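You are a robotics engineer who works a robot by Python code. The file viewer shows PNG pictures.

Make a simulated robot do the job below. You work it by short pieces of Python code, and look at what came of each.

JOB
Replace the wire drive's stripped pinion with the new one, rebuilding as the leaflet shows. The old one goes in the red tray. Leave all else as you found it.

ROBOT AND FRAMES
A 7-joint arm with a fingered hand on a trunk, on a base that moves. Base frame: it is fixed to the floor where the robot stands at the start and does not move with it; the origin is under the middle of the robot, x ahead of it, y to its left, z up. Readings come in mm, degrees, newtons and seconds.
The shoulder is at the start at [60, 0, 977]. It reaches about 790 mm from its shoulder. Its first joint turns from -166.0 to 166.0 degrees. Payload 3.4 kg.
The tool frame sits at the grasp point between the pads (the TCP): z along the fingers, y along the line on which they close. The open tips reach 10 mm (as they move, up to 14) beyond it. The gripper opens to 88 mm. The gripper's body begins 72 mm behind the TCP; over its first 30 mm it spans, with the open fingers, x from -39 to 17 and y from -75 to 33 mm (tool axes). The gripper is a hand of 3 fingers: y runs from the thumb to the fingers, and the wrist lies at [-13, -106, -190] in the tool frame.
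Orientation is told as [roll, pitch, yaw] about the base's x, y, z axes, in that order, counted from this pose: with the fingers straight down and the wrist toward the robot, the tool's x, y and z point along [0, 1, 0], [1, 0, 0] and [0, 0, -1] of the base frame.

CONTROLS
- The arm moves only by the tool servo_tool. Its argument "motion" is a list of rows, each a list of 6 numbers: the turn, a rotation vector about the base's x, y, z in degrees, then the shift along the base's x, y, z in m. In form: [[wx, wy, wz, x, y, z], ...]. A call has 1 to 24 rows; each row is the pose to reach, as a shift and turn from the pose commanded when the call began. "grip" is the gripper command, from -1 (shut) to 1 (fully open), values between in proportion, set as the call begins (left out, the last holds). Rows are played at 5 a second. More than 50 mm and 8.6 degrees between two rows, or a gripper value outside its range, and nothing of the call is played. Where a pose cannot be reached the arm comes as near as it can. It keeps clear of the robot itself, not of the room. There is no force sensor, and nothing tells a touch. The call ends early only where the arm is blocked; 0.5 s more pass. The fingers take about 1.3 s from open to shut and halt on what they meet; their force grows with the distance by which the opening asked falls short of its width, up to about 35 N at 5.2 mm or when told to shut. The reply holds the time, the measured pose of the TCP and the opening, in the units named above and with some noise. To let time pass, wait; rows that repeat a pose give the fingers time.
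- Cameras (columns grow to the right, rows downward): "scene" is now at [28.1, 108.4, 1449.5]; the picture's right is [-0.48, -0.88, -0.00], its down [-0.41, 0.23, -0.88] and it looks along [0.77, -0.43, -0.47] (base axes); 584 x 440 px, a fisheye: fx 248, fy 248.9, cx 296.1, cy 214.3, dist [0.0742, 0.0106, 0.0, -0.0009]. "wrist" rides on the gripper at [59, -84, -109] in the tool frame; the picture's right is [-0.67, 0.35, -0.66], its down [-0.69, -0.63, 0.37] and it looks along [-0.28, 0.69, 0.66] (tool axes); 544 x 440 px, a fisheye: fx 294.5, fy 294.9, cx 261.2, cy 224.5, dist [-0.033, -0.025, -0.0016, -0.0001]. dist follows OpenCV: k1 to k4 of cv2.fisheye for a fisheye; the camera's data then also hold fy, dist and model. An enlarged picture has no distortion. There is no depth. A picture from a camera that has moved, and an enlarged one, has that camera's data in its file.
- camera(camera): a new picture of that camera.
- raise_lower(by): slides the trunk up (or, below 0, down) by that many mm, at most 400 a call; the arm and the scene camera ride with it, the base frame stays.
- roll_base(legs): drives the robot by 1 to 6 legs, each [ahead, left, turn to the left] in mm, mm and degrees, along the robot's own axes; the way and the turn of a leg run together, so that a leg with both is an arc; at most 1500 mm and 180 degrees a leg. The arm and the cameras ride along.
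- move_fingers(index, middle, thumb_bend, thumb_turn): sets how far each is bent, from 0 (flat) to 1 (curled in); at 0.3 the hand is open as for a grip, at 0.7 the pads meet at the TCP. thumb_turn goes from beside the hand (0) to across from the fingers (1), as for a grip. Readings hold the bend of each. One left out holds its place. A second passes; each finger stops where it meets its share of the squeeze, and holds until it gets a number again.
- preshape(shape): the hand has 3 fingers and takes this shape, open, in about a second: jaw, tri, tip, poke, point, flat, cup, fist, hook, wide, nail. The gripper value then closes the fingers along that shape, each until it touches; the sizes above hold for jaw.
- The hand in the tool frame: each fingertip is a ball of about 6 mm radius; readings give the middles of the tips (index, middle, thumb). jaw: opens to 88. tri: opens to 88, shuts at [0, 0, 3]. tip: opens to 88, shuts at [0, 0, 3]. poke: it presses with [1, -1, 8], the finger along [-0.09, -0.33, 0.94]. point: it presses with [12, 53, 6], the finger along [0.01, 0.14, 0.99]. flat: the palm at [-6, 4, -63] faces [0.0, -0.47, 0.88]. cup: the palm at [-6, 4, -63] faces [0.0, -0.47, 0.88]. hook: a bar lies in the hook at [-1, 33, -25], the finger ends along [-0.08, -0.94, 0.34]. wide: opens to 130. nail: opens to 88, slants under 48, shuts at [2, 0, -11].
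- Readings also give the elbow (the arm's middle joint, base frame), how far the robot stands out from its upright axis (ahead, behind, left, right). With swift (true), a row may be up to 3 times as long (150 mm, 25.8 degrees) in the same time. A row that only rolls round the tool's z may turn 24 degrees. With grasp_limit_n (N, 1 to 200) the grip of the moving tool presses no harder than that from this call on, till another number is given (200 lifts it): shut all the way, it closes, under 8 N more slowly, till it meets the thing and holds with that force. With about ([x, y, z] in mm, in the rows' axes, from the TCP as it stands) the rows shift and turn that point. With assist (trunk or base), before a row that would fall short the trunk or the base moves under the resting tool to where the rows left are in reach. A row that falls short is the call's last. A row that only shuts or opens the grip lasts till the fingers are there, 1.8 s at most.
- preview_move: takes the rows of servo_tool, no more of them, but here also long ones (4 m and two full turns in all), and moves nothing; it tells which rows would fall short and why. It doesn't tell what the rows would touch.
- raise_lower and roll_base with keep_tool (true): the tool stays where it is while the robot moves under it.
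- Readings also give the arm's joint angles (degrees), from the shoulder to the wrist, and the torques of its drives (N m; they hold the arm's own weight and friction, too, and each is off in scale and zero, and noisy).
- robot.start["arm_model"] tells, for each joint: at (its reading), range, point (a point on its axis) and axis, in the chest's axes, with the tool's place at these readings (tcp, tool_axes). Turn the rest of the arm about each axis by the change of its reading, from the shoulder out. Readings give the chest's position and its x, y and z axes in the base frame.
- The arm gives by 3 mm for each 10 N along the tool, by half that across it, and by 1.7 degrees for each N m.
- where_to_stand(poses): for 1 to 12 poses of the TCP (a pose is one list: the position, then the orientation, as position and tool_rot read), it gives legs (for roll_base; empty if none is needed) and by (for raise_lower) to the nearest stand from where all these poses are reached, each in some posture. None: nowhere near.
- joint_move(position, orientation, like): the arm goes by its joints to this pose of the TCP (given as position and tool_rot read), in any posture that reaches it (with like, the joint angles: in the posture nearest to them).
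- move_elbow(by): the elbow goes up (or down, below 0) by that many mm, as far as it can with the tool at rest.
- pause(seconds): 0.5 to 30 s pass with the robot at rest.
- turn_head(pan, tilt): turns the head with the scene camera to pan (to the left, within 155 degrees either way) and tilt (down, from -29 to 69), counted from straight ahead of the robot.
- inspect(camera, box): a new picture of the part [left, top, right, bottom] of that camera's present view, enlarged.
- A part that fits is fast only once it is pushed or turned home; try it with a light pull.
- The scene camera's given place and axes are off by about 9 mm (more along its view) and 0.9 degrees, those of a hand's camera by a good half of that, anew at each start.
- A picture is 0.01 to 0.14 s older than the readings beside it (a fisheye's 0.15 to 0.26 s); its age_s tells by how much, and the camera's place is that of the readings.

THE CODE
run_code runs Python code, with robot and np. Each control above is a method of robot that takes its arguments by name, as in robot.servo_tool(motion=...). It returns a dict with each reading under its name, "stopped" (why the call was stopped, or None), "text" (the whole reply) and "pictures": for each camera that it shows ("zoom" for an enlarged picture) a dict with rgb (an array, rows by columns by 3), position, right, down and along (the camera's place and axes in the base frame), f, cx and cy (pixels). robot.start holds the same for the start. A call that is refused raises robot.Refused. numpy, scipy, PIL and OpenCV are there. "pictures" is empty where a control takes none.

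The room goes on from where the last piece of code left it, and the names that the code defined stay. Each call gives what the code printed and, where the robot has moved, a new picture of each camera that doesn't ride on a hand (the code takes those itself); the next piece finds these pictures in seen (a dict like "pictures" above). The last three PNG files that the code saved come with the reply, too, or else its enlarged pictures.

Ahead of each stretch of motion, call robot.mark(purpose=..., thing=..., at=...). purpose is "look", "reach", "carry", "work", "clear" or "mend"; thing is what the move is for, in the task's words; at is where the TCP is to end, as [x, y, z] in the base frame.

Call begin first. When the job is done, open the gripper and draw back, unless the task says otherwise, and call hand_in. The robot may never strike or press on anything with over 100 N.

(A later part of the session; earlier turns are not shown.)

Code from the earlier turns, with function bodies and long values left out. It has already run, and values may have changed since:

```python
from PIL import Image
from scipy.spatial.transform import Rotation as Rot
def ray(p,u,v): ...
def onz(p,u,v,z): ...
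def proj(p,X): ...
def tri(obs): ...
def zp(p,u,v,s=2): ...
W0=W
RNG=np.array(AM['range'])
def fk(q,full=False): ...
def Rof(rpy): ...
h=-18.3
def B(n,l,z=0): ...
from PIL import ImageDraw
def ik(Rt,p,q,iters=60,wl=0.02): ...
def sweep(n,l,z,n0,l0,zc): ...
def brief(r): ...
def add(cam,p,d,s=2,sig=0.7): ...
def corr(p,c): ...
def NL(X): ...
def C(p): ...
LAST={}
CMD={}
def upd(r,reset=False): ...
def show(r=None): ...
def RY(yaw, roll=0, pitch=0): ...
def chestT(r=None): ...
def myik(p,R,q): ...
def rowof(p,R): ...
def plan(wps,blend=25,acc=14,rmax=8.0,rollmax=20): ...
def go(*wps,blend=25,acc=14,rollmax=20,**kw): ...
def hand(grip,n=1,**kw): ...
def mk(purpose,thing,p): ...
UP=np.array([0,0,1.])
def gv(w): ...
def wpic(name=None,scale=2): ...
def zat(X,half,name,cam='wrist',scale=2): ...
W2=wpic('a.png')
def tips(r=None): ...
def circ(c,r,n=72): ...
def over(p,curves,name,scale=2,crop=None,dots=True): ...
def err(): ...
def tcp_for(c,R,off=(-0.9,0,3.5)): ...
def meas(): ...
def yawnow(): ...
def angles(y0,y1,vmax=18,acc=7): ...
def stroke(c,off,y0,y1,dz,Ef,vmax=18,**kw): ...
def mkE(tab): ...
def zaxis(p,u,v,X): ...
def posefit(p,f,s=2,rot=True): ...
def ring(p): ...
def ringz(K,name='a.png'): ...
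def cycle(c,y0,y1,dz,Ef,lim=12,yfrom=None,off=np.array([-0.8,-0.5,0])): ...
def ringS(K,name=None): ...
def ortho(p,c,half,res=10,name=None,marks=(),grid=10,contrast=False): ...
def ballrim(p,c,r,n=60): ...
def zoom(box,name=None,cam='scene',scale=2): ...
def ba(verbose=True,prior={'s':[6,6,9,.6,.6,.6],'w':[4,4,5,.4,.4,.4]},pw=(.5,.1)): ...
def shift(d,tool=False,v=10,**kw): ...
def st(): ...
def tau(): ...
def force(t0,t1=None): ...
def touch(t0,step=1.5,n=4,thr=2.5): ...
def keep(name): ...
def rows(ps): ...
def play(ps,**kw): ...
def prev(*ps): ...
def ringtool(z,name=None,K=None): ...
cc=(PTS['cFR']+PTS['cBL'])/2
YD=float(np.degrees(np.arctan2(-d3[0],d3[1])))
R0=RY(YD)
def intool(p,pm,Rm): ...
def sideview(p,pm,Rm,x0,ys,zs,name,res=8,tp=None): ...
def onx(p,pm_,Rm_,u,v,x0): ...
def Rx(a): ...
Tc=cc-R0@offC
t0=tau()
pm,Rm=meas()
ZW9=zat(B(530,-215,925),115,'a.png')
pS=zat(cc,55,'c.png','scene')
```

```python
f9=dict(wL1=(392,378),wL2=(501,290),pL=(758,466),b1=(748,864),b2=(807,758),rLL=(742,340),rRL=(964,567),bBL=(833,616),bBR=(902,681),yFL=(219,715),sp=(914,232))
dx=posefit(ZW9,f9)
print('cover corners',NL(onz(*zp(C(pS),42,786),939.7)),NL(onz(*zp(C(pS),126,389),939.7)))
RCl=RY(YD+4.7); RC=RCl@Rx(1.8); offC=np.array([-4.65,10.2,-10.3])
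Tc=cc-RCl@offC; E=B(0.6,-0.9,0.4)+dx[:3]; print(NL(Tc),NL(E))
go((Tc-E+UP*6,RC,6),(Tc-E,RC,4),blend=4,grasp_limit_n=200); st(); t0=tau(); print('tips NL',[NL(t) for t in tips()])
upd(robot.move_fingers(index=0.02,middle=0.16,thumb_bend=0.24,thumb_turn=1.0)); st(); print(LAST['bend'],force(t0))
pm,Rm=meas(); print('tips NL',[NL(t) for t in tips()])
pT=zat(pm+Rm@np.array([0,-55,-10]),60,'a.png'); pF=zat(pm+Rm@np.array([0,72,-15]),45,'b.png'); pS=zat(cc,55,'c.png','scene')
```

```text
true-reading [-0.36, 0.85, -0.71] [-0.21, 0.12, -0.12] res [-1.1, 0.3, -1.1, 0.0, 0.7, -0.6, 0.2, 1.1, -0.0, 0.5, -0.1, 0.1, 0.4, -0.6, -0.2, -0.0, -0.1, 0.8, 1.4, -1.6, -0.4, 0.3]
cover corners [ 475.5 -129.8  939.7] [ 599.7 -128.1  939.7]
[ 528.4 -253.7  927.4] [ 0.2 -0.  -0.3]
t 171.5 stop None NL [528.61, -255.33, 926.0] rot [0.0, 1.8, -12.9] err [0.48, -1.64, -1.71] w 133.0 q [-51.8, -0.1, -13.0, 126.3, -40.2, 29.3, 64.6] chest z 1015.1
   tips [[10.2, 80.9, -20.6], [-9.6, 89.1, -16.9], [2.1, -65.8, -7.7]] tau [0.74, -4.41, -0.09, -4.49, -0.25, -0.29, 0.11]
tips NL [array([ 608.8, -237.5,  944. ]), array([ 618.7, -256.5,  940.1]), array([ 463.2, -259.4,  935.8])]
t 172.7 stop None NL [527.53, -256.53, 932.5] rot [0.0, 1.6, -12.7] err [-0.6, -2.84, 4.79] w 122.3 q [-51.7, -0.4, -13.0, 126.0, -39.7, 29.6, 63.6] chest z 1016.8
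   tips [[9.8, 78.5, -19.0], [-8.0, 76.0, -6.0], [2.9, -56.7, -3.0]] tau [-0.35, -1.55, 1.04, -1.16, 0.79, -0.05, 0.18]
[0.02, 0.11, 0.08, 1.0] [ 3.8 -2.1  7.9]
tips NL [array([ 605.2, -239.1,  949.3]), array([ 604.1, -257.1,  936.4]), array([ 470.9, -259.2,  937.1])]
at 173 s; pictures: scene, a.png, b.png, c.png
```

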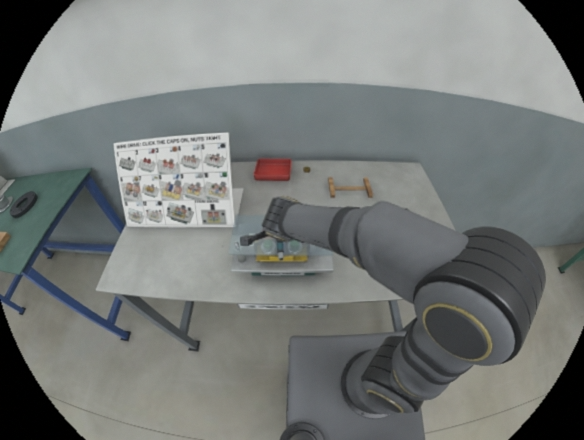

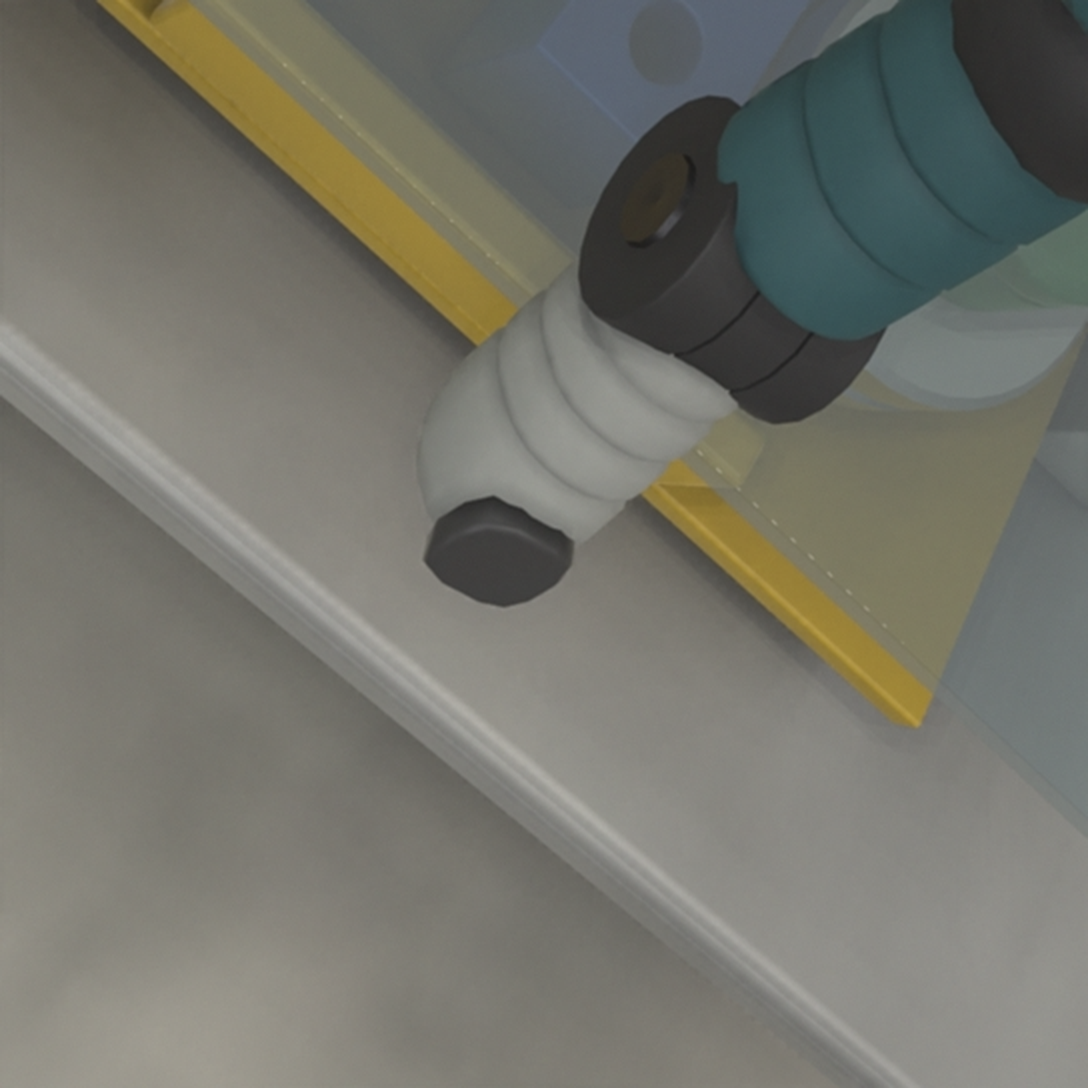

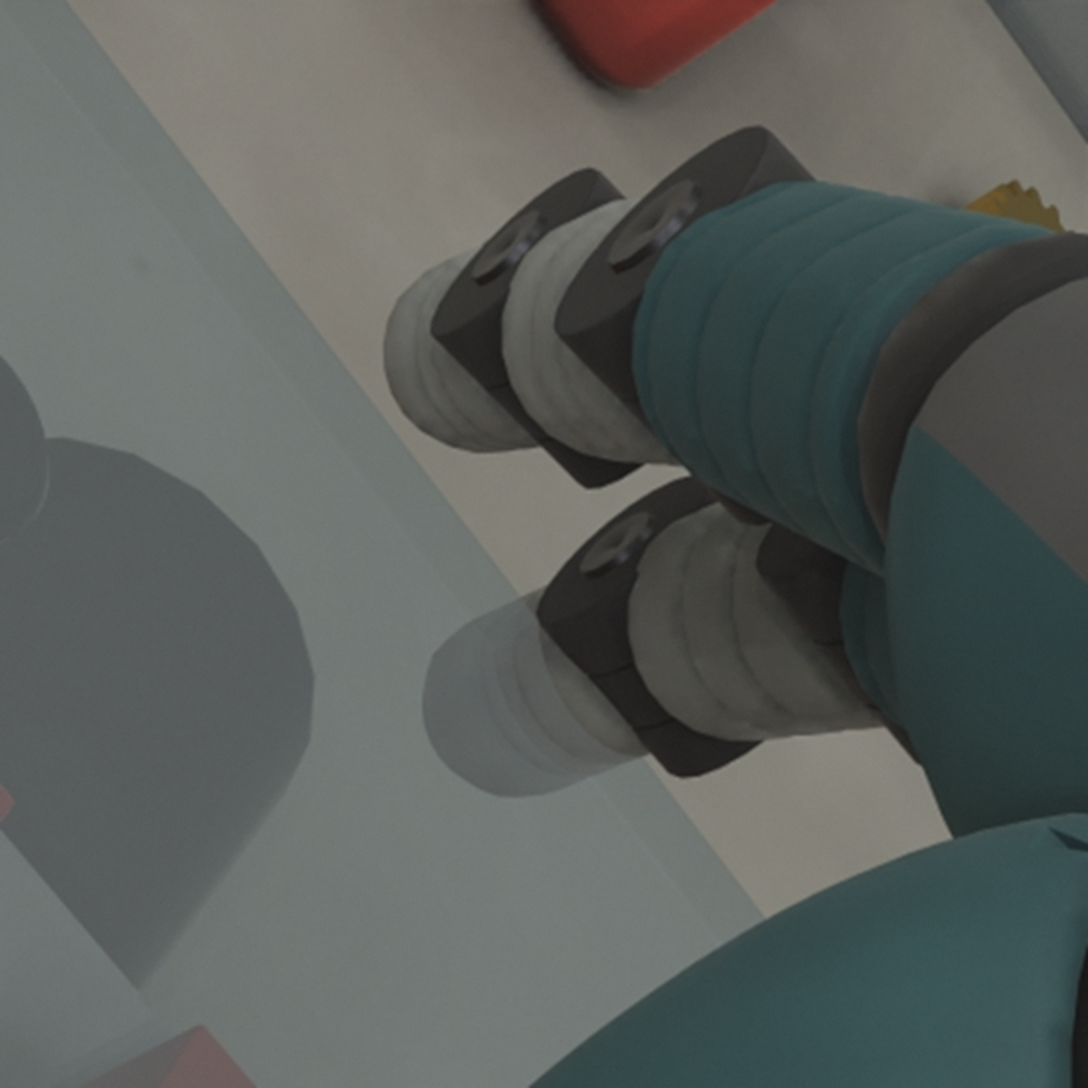

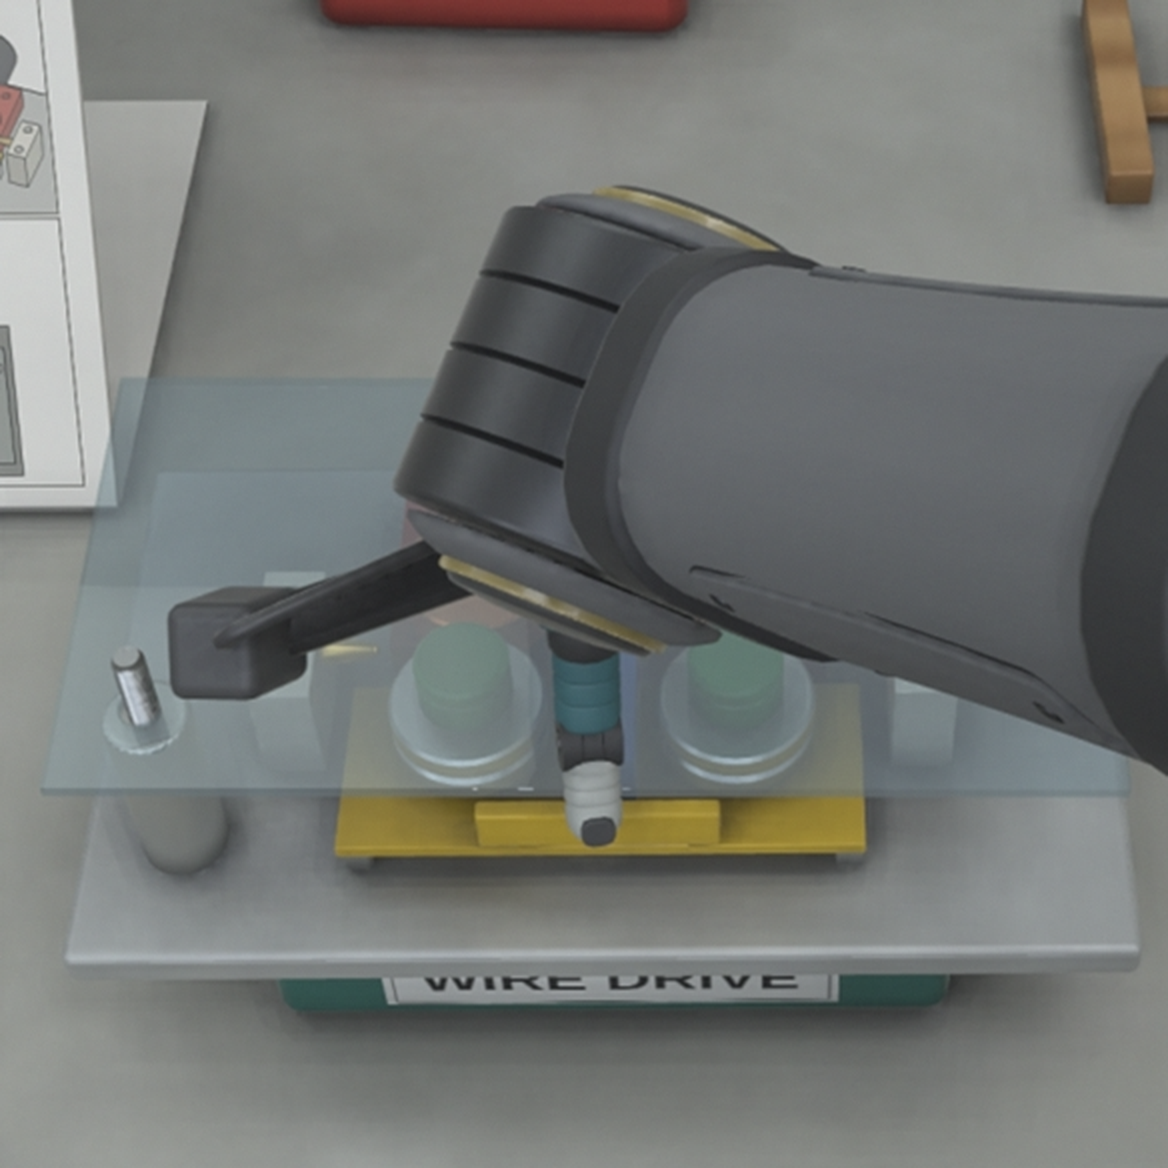

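```python
mk('carry','cover',CMD['p']+UP*14)
shift((-0.5,0.5,14),v=3); st(); print(force(t0))
pm,Rm=meas(); print('tips NL',[NL(t) for t in tips()])
pT=zat(pm+Rm@np.array([0,-55,-10]),60,'a.png'); pF=zat(pm+Rm@np.array([0,72,-15]),45,'b.png'); pS=zat(cc,55,'c.png','scene')
```

```text
t 174.2 stop None NL [532.15, -254.9, 944.5] rot [0.1, 2.1, -13.0] err [4.52, -1.7, 2.79] w 103.5 q [-51.7, -1.4, -13.0, 124.3, -36.6, 31.9, 60.3] chest z 1015.3
   tips [[9.8, 78.5, -19.0], [-9.3, 71.6, -4.3], [8.7, -36.6, 5.2]] tau [-2.39, -3.01, 3.11, -1.85, 0.86, 0.48, -0.1]
[12.3 -0.9  0.2]
tips NL [array([ 610.1, -237.9,  960.6]), array([ 604.4, -257.5,  946.2]), array([ 494.7, -249.6,  940.7])]
at 174 s; pictures: scene, a.png, b.png, c.png
```

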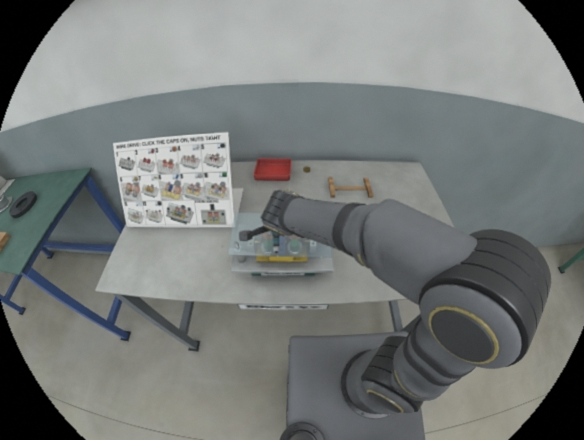

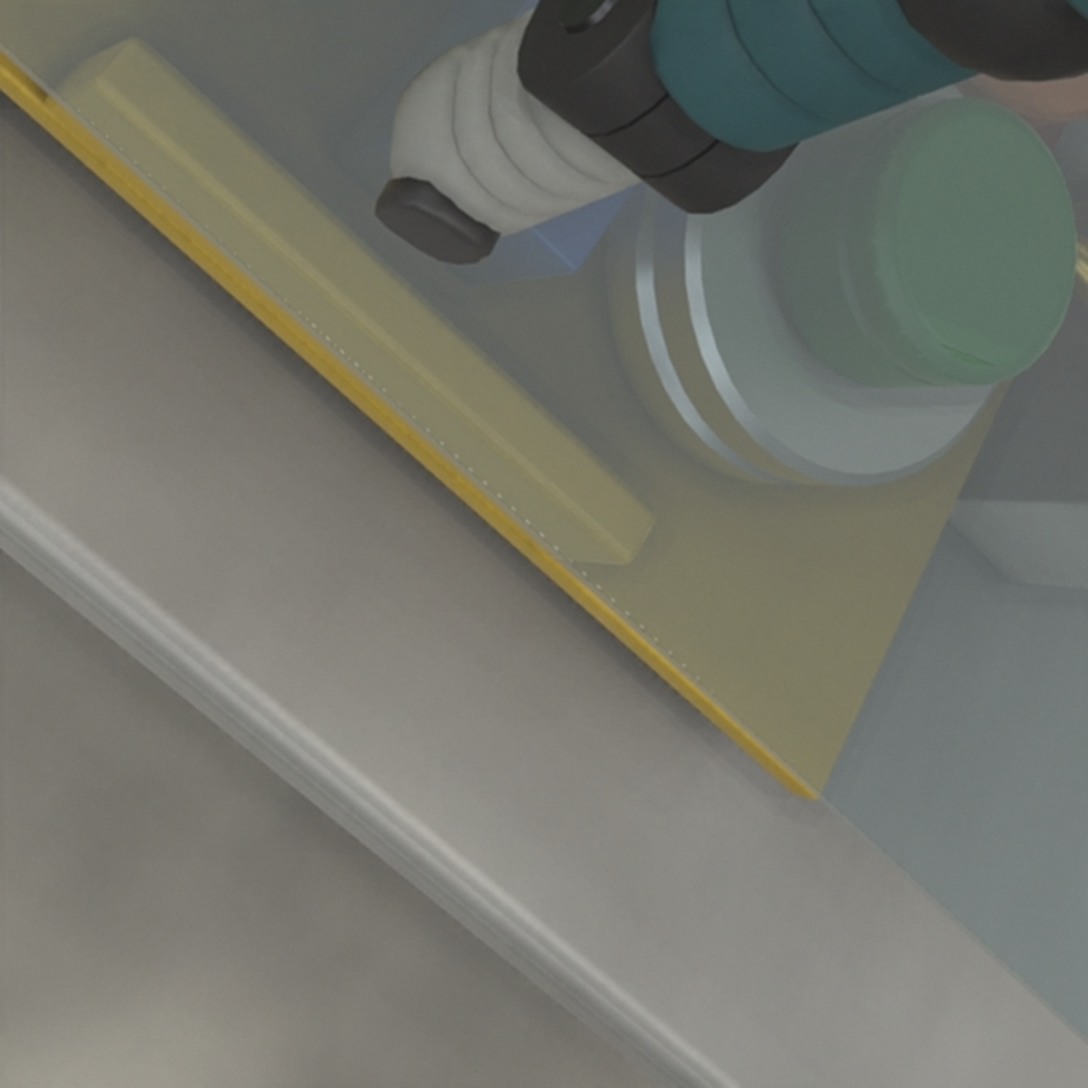

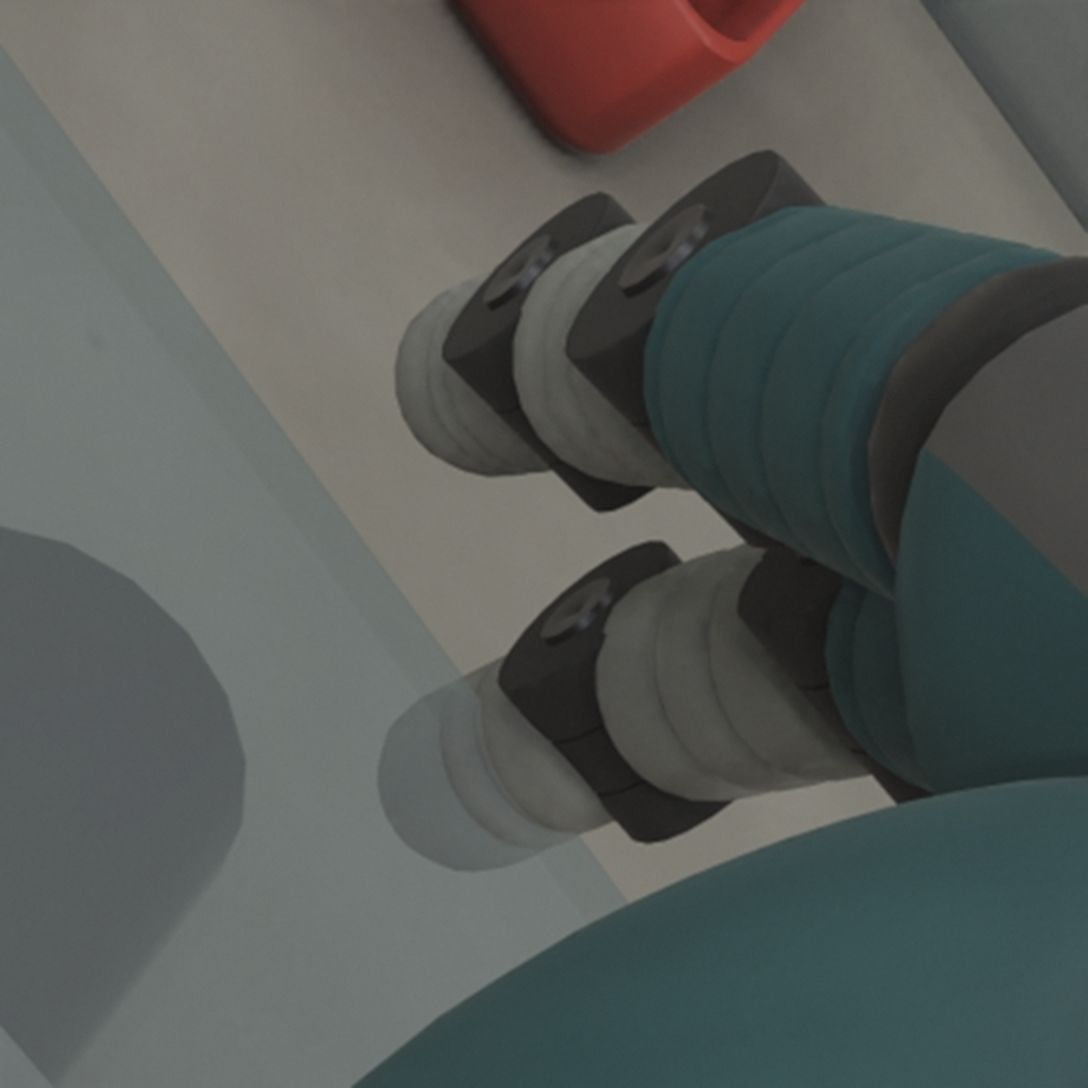

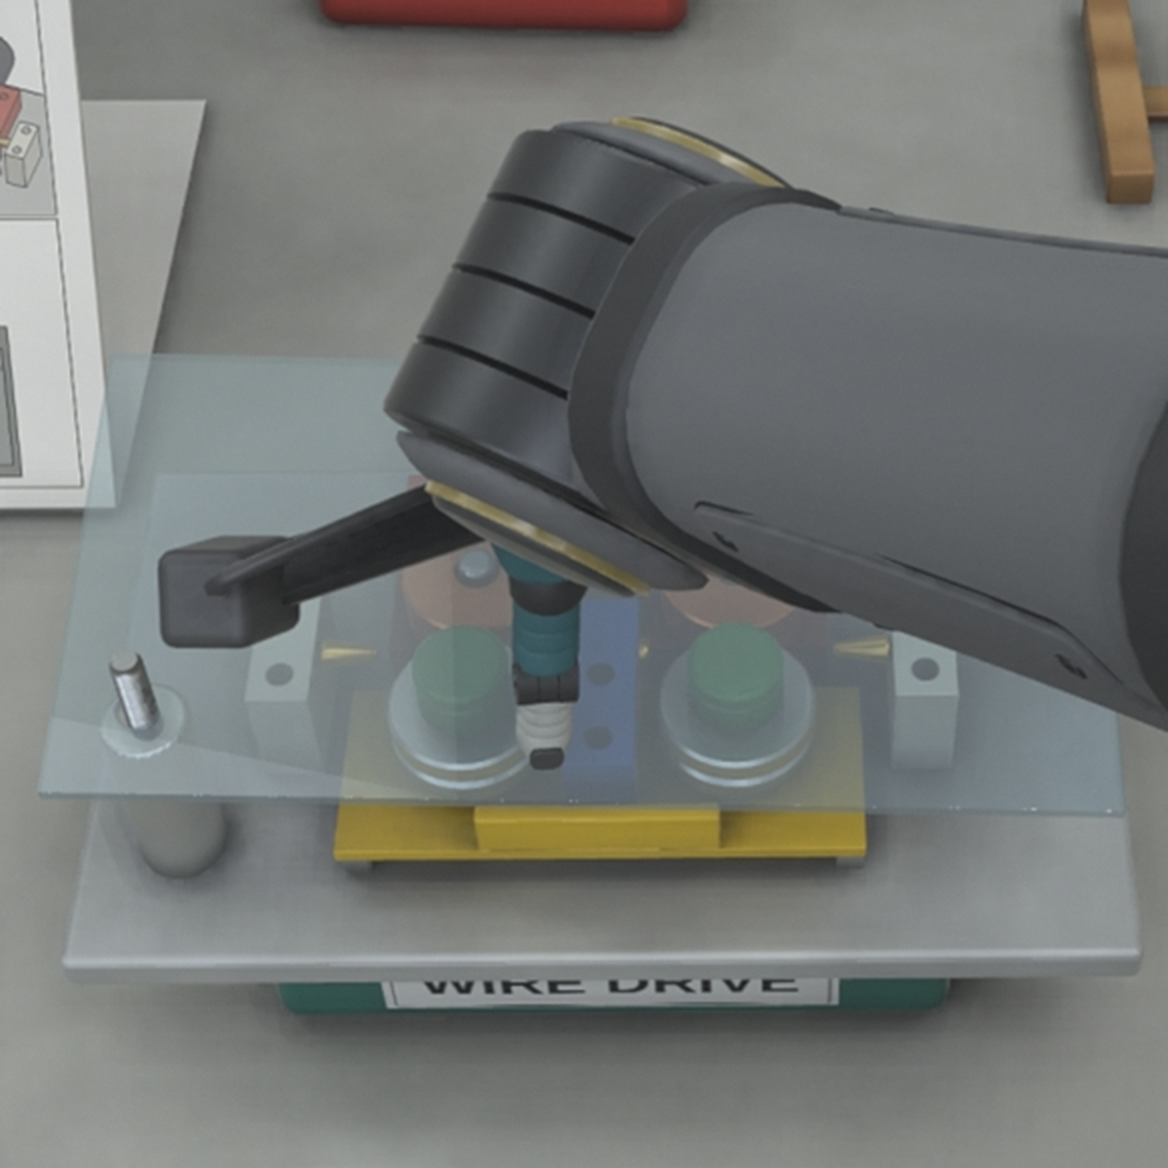

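```python
for x in (9,10,11,12): print('closed IP',onx(pT,pm,Rm,657,198,x),' open(b=0) IP',onx(pT,pm,Rm,505,275,x))
print(proj(intool(pT,pm,Rm),np.array([[2.9,-56.7,-3.0],[2.1,-65.8,-7.7],[8.7,-36.6,5.2]]))*2+.5)
mk('mend','cover',CMD['p'])
upd(robot.move_fingers(index=0.0,middle=0.0,thumb_bend=0.0,thumb_turn=1.0)); st(); print(LAST['bend'],force(t0))
pS=zat(cc,55,'c.png','scene')
```

```text
closed IP [  9.  -45.8 -18.5]  open(b=0) IP [  9.  -49.2  -3.8]
closed IP [ 10.  -46.8 -20.7]  open(b=0) IP [ 10.  -50.1  -6.3]
closed IP [ 11.  -47.7 -22.9]  open(b=0) IP [ 11.  -51.   -8.9]
closed IP [ 12.  -48.7 -25.1]  open(b=0) IP [ 12.  -51.9 -11.4]
[[507.9 444.5]
 [472.6 608.1]
 [542.2 127.4]]
t 175.7 stop None NL [527.44, -254.04, 942.1] rot [-0.1, 1.8, -12.8] err [-0.19, -0.84, 0.39] w 123.1 q [-51.8, -1.7, -12.7, 125.1, -38.0, 31.8, 61.8] chest z 1017.3
   tips [[10.4, 81.4, -20.6], [-9.7, 89.3, -15.2], [-2.9, -55.4, -1.6]] tau [0.42, -4.51, 0.17, -4.8, -0.22, -0.27, 0.09]
[0.0, 0.0, 0.26, 1.0] [ 0.9 -0.  -1.1]
at 176 s; pictures: scene, c.png
```

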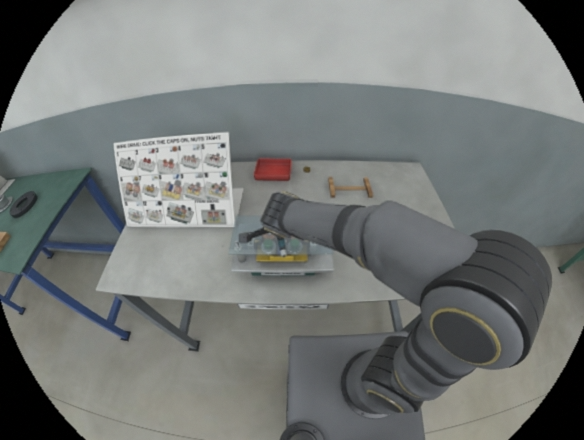

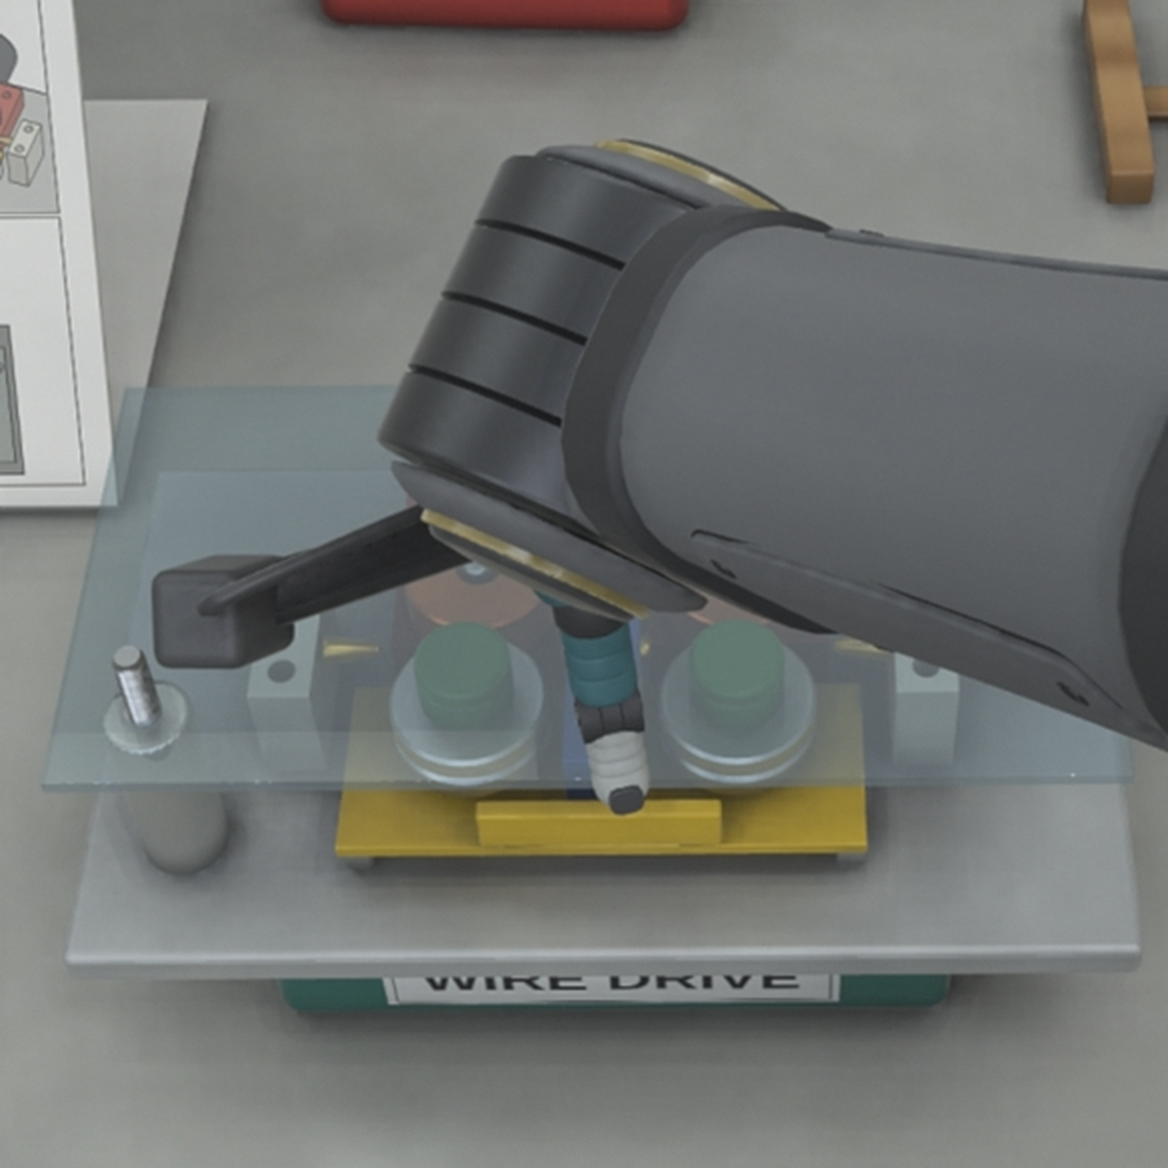

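```python
def Rpinch(psi,phi,roll=0):
    f=B(np.cos(np.radians(psi)),np.sin(np.radians(psi))); s,c=np.sin(np.radians(phi)),np.cos(np.radians(phi))
    z=c*f+s*UP; y=-c*UP+s*f
    return np.array([np.cross(y,z),y,z]).T@Rot.from_euler('z',roll,degrees=True).as_matrix()
def ikat(p,R,n0,l0,zc,seeds=None,N=40):
    Rc=Rot.from_euler('z',h,degrees=True).as_matrix(); pc=B(n0,l0,zc)
    rs=np.random.RandomState(0); sol=[]
    for s in (seeds if seeds is not None else [rs.uniform(RNG[:,0]*.7,RNG[:,1]*.7)*[1,1,1,0,1,1,1]+[0,0,0,100,0,0,0] for i in range(N)]):
        q,e=ik(Rc.T@R,Rc.T@(p-pc),s,45,wl=0.03)
        if e<1:
            m=np.min(np.minimum(q-RNG[:,0],RNG[:,1]-q)); el=fk(q,True)[2][3]
            if not any(np.abs(q-x[1]).max()<25 for x in sol): sol.append((m,q,el))
    return sorted(sol,key=lambda x:-x[0])
import time; t_=time.time()
for n0,zc,psi in [(132,1016,-30),(0,1016,0),(0,1016,25)]:
    print('stand',n0,zc,psi)
    for m,q,el in ikat(B(488,-310,937.7),Rpinch(psi,8),n0,-468,zc,N=14)[:5]: print('  drive',round(m),q,el)
    for m,q,el in ikat(B(384,-752,820),Rpinch(psi,8),n0,-468,zc,N=14)[:5]: print('  park ',round(m),q,el)
print(time.time()-t_)
```

```text
stand 132 1016 -30
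  drive 15 [ 48.9 -39.9 108.8 132.  144.6 -43.4 121.7] [-29.7 153.6 193. ]
  drive 15 [-12.9  25.1  54.9 132.   98.4 -85.1 148.9] [180.2  55.9 227.5]
  drive 15 [ 41.6 -65.7  97.  132.1   6.3  37.4 -92.8] [-95.2 183.9 103.8]
  drive 15 [ 45.8 -47.2 104.5 132.1 -24.8  40.1 -66.9] [-52.4 164.  171.1]
  drive 15 [-12.9  25.1  54.9 132.1 -81.6  85.1 -31.1] [180.2  55.8 227.6]
stand 0 1016 0
  drive 11 [ 38.7  63.7  83.7 135.9  42.8 -81.4 111.3] [ 265.9 -120.5  112.1]
  drive 11 [-113.    61.6  -83.2  135.9  143.9   16.3  101.8] [  2.2 226.  120.4]
  drive 11 [-142.   -58.3  -97.9  135.9   45.1  -78.1  114.7] [ 258.7 -111.   132.9]
  drive 11 [  69.6  -48.3  101.4  135.9    1.9  -12.6 -124.7] [ 23.5 198.  168.6]
  drive 11 [ 66.6 -64.7  96.  135.9 -41.2 -18.  -71. ] [ -1.7 231.  108.3]
  park  20 [136.2  89.9  67.1 126.9 105.  -12.5 -32. ] [-105.  -203.1  -12.4]
  park  20 [128.7  74.8  60.5 127.   38.1   5.1  44.5] [ -75.6 -218.1   52.4]
  park  20 [130.8  78.6  62.4 127.  -10.6   4.1  90.8] [ -84.9 -215.3   36.5]
  park  20 [  16.    58.5  -48.7  127.   -53.1  -88.5 -149.2] [278.8 -89.2 117. ]
  park  20 [ -58.6  -64.2 -126.3  127.    78.9   14.9   11. ] [ -41.9 -222.    95.6]
stand 0 1016 25
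  drive 4 [ 80.5 -51.9  96.1 142.6 146.   50.6  69.7] [ 60.5 209.9 158.1]
  drive 4 [-91.8  26.5 -74.2 142.6 153.   38.9  41.9] [ 90.3 125.4 229.2]
  drive 4 [ 62.4  72.4  87.6 142.6  34.1 -51.1  86.7] [ 206.6 -204.6   77.4]
  drive 4 [-118.8  -55.6  -95.4  142.6 -149.2   43.1  -76.3] [ 195.5 -173.4  144.5]
  drive 4 [-118.4  -60.2  -94.4  142.6   32.1  -45.2   98.7] [ 199.3 -183.8  127.1]
  park  41 [ 90.5  51.7  23.6 106.1  56.1  53.3  35.2] [  73.1 -223.8  137.1]
  park  41 [108.7  62.2  44.9 106.1  30.9  42.3  50.7] [   6.7 -236.6  100.5]
  park  17 [  40.1   55.4  -33.2  106.1  -87.3  -86.4 -154.5] [ 225.3 -162.9  124.6]
  park  16 [130.3 102.3  77.3 106.  133.  -48.3 -74.6] [ -77.  -214.4  -62.4]
  park  15 [ -65.   -68.8 -127.2  106.1   16.    39.3   61.2] [ -19.7 -238.3   75.5]
2.4868290424346924
at 176 s; pictures: none, as the robot has not moved
```

```python
ims=[]
for P_ in (W0,W2):
    im=Image.fromarray(P_['rgb']).copy(); d=ImageDraw.Draw(im)
    for a,b in [((-115,-225),(-300,-225)),((-300,-225),(-300,-715)),((-300,-715),(-115,-715))]:
        for s in np.linspace(0,1,30):
            u,v=proj(C(P_),B(*(np.array(a)*(1-s)+np.array(b)*s),0))[0]; d.ellipse([u-1,v-1,u+1,v+1],fill='red')
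    ims.append(im)
im=Image.new('RGB',(1088,440)); im.paste(ims[0],(0,0)); im.paste(ims[1],(544,0)); im.save('a.png')
def simulate(ps,n0,l0,zc,q):
    Rc=Rot.from_euler('z',h,degrees=True).as_matrix(); pc=B(n0,l0,zc); out=[]
    for p,R in ps:
        q,e=ik(Rc.T@R,Rc.T@(p-pc),q,20,wl=0.01); out.append((q.copy(),e))
    return out
def seg(a,b,n):
    rv=Rot.from_matrix(b[1]@a[1].T).as_rotvec()
    return [(a[0]+(b[0]-a[0])*k/n,Rot.from_rotvec(rv*k/n).as_matrix()@a[1]) for k in range(1,n+1)]
ax7=np.array([0,0.6,0.8]); RP=Rpinch(YD,8)
A0=(B(368,-254,1020),CMD['R'])
for sg in (1,-1):
    A1=(B(390,-280,1000),Rot.from_rotvec(B(0,1)*np.radians(-12)).as_matrix()@R0@Rot.from_rotvec(ax7*np.radians(90*sg)).as_matrix())
    A2=(B(430,-311,940),RP); A3=(B(490,-311,938),RP); A4=(B(490,-311,985),RP); A5=(B(400,-560,960),RP); A6=(B(388,-742,821),RP)
    ps=seg(A0,A1,8)+seg(A1,A2,8)+seg(A2,A3,3)+seg(A3,A4,2)+seg(A4,A5,6)+seg(A5,A6,6)
    o=simulate(ps,-28,-468,1016,LAST['joint angles'])
    print(sg); [print('  ',i,q,round(e,1)) for i,(q,e) in enumerate(o) if i%3==0 or i==len(o)-1]
```

```text
1
   0 [-51.2 -10.1 -12.2 119.7 -31.9  41.8  63.2] 0.0
   3 [-41.7 -14.9  -5.  130.1 -41.3  32.6 106.3] 0.0
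   6 [-24.7 -16.1  12.6 137.3 -54.1  27.7 157.4] 0.0
   9 [ 31.4 -29.5  63.7 142.7 -18.    6.9 167.9] 0.0
   12 [ 48.  -32.7  82.8 144.8  27.3  -7.4 163.6] 0.0
   15 [ 71.9 -21.1 111.1 141.7  55.4 -26.4 166.7] 0.0
   18 [ 97.6 -24.9 128.2 130.6  45.9 -23.5 170.5] 0.0
   21 [ 84.3  -5.9 111.1 137.7  51.9 -25.5 149.4] 0.0
   24 [108.4  37.7 110.4 147.   37.5 -35.5 118.6] 126.8
   27 [129.4  55.8  92.5 147.   20.2 -19.1  98.3] 128.3
   30 [125.5  70.   69.5 139.6   4.8  -9.1  88.3] 0.0
   32 [123.7  78.4  62.6 125.4  -0.1   0.2  83.7] 0.0
-1
   0 [-53.5  -6.7 -12.3 115.6 -33.   45.6  43.4] 0.0
   3 [-55.3  -4.7 -10.9 117.2 -43.9  44.7  23.1] 0.0
   6 [-56.4  -4.8  -9.5 123.  -57.   40.9   5.1] 0.0
   9 [-56.4  -1.9  -8.8 128.8 -72.8  38.8 -10.1] 0.0
   12 [-55.6   2.9  -9.4 135.4 -94.1  38.5 -20.4] 0.0
   15 [ -53.1    8.1  -12.5  141.7 -120.6   39.6  -28.6] 0.0
   18 [ -47.9   16.5  -15.2  130.6 -127.1   33.1  -26.7] 0.0
   21 [ -46.9    2.3  -19.3  137.8 -125.8   28.8  -36. ] 0.0
   24 [ -41.9  -17.5  -41.1  147.  -163.9   25.4  -23.9] 129.6
   27 [ -50.6  -55.1  -87.5  147.  -161.3   18.9  -79.8] 128.3
   30 [ -53.2  -73.4 -109.5  139.6 -158.4    9.8 -110.7] 0.0
   32 [ -56.3  -78.3 -117.5  125.3 -152.1   -0.2 -124.3] 0.0
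at 176 s; pictures: a.png
```

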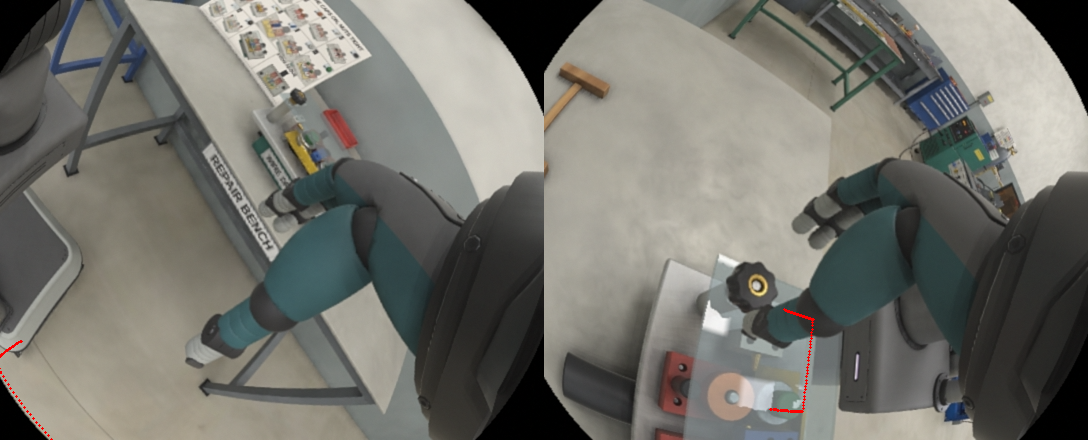

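```python
mk('mend','cover',B(440,-311,938))
go((CMD['p']+UP*72,R0,22)); upd(robot.preshape(shape='jaw')); st()
upd(robot.roll_base(legs=[[-165,0,0]]),True); st(); print(LAST['robot x, y, heading'],NL(LAST['chest position']))
A1=(B(390,-280,995),Rot.from_rotvec(B(0,1)*np.radians(-12)).as_matrix()@R0@Rot.from_rotvec(ax7*np.radians(-90)).as_matrix())
A2=(B(440,-311,938),RP)
prev(A1,A2,(B(490,-311,938),RP),(B(490,-311,990),RP),(B(390,-60,985),RP),(B(390,-23,821),RP))
```

```text
t 178.2 stop None NL [526.93, -254.41, 1013.0] rot [-0.2, 0.1, -17.3] err [-0.7, -1.22, -0.71] w 84.8 q [-52.2, -7.4, -10.4, 117.6, -35.2, 45.6, 60.1] chest z 1017.3
   tips [[5.6, 50.2, 2.2], [-8.2, 51.0, 2.6], [-0.2, -51.4, 0.8]] tau [0.44, -4.02, 0.27, -5.19, -0.25, -0.24, 0.08]
t 179.6 stop None NL [363.85, -255.26, 1012.0] rot [-0.2, 0.2, -17.5] err [0.0, 0.0, 0.0] w 82.3 q [-52.2, -7.3, -10.5, 117.5, -35.1, 45.6, 59.9] chest z 1017.0
   tips [[4.9, 50.1, 1.9], [-8.9, 49.7, 3.0], [0.2, -50.4, 1.4]] tau [-0.08, -4.46, 0.57, -5.06, -0.32, -0.18, 0.1]
[-179.1, -431.8, -18.9] [ -30.3 -465.8 1017. ]
every row is in reach
at 180 s; pictures: scene
```

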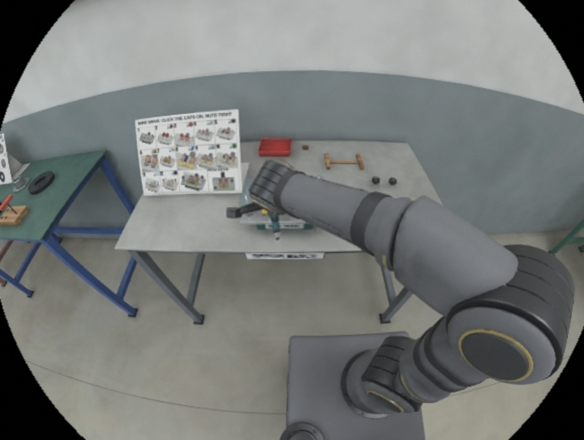

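```python
mk('reach','cover',A2[0])
go((A1[0],A1[1],40),(B(425,-311,940),RP,40),(A2[0],RP,12),blend=10,grip=gv(22)); st()
Wp=wpic('a.png'); ZW10=zat(B(540,-310,920),110,'b.png'); pS=zat(B(480,-300,930),45,'c.png','scene')
```

```text
t 186.6 stop None NL [440.63, -310.66, 937.9] rot [179.9, 82.1, -18.2] err [0.63, 0.34, -0.1] w 21.8 q [-48.3, 10.5, -9.3, 138.8, -122.1, 38.6, -28.6] chest z 1017.0
   tips [[5.0, 17.2, 3.2], [-9.4, 17.8, 3.1], [0.2, -16.8, 2.2]] tau [0.07, -4.92, 0.01, -3.52, -0.13, 0.68, 0.02]
at 187 s; pictures: scene, a.png, b.png, c.png
```

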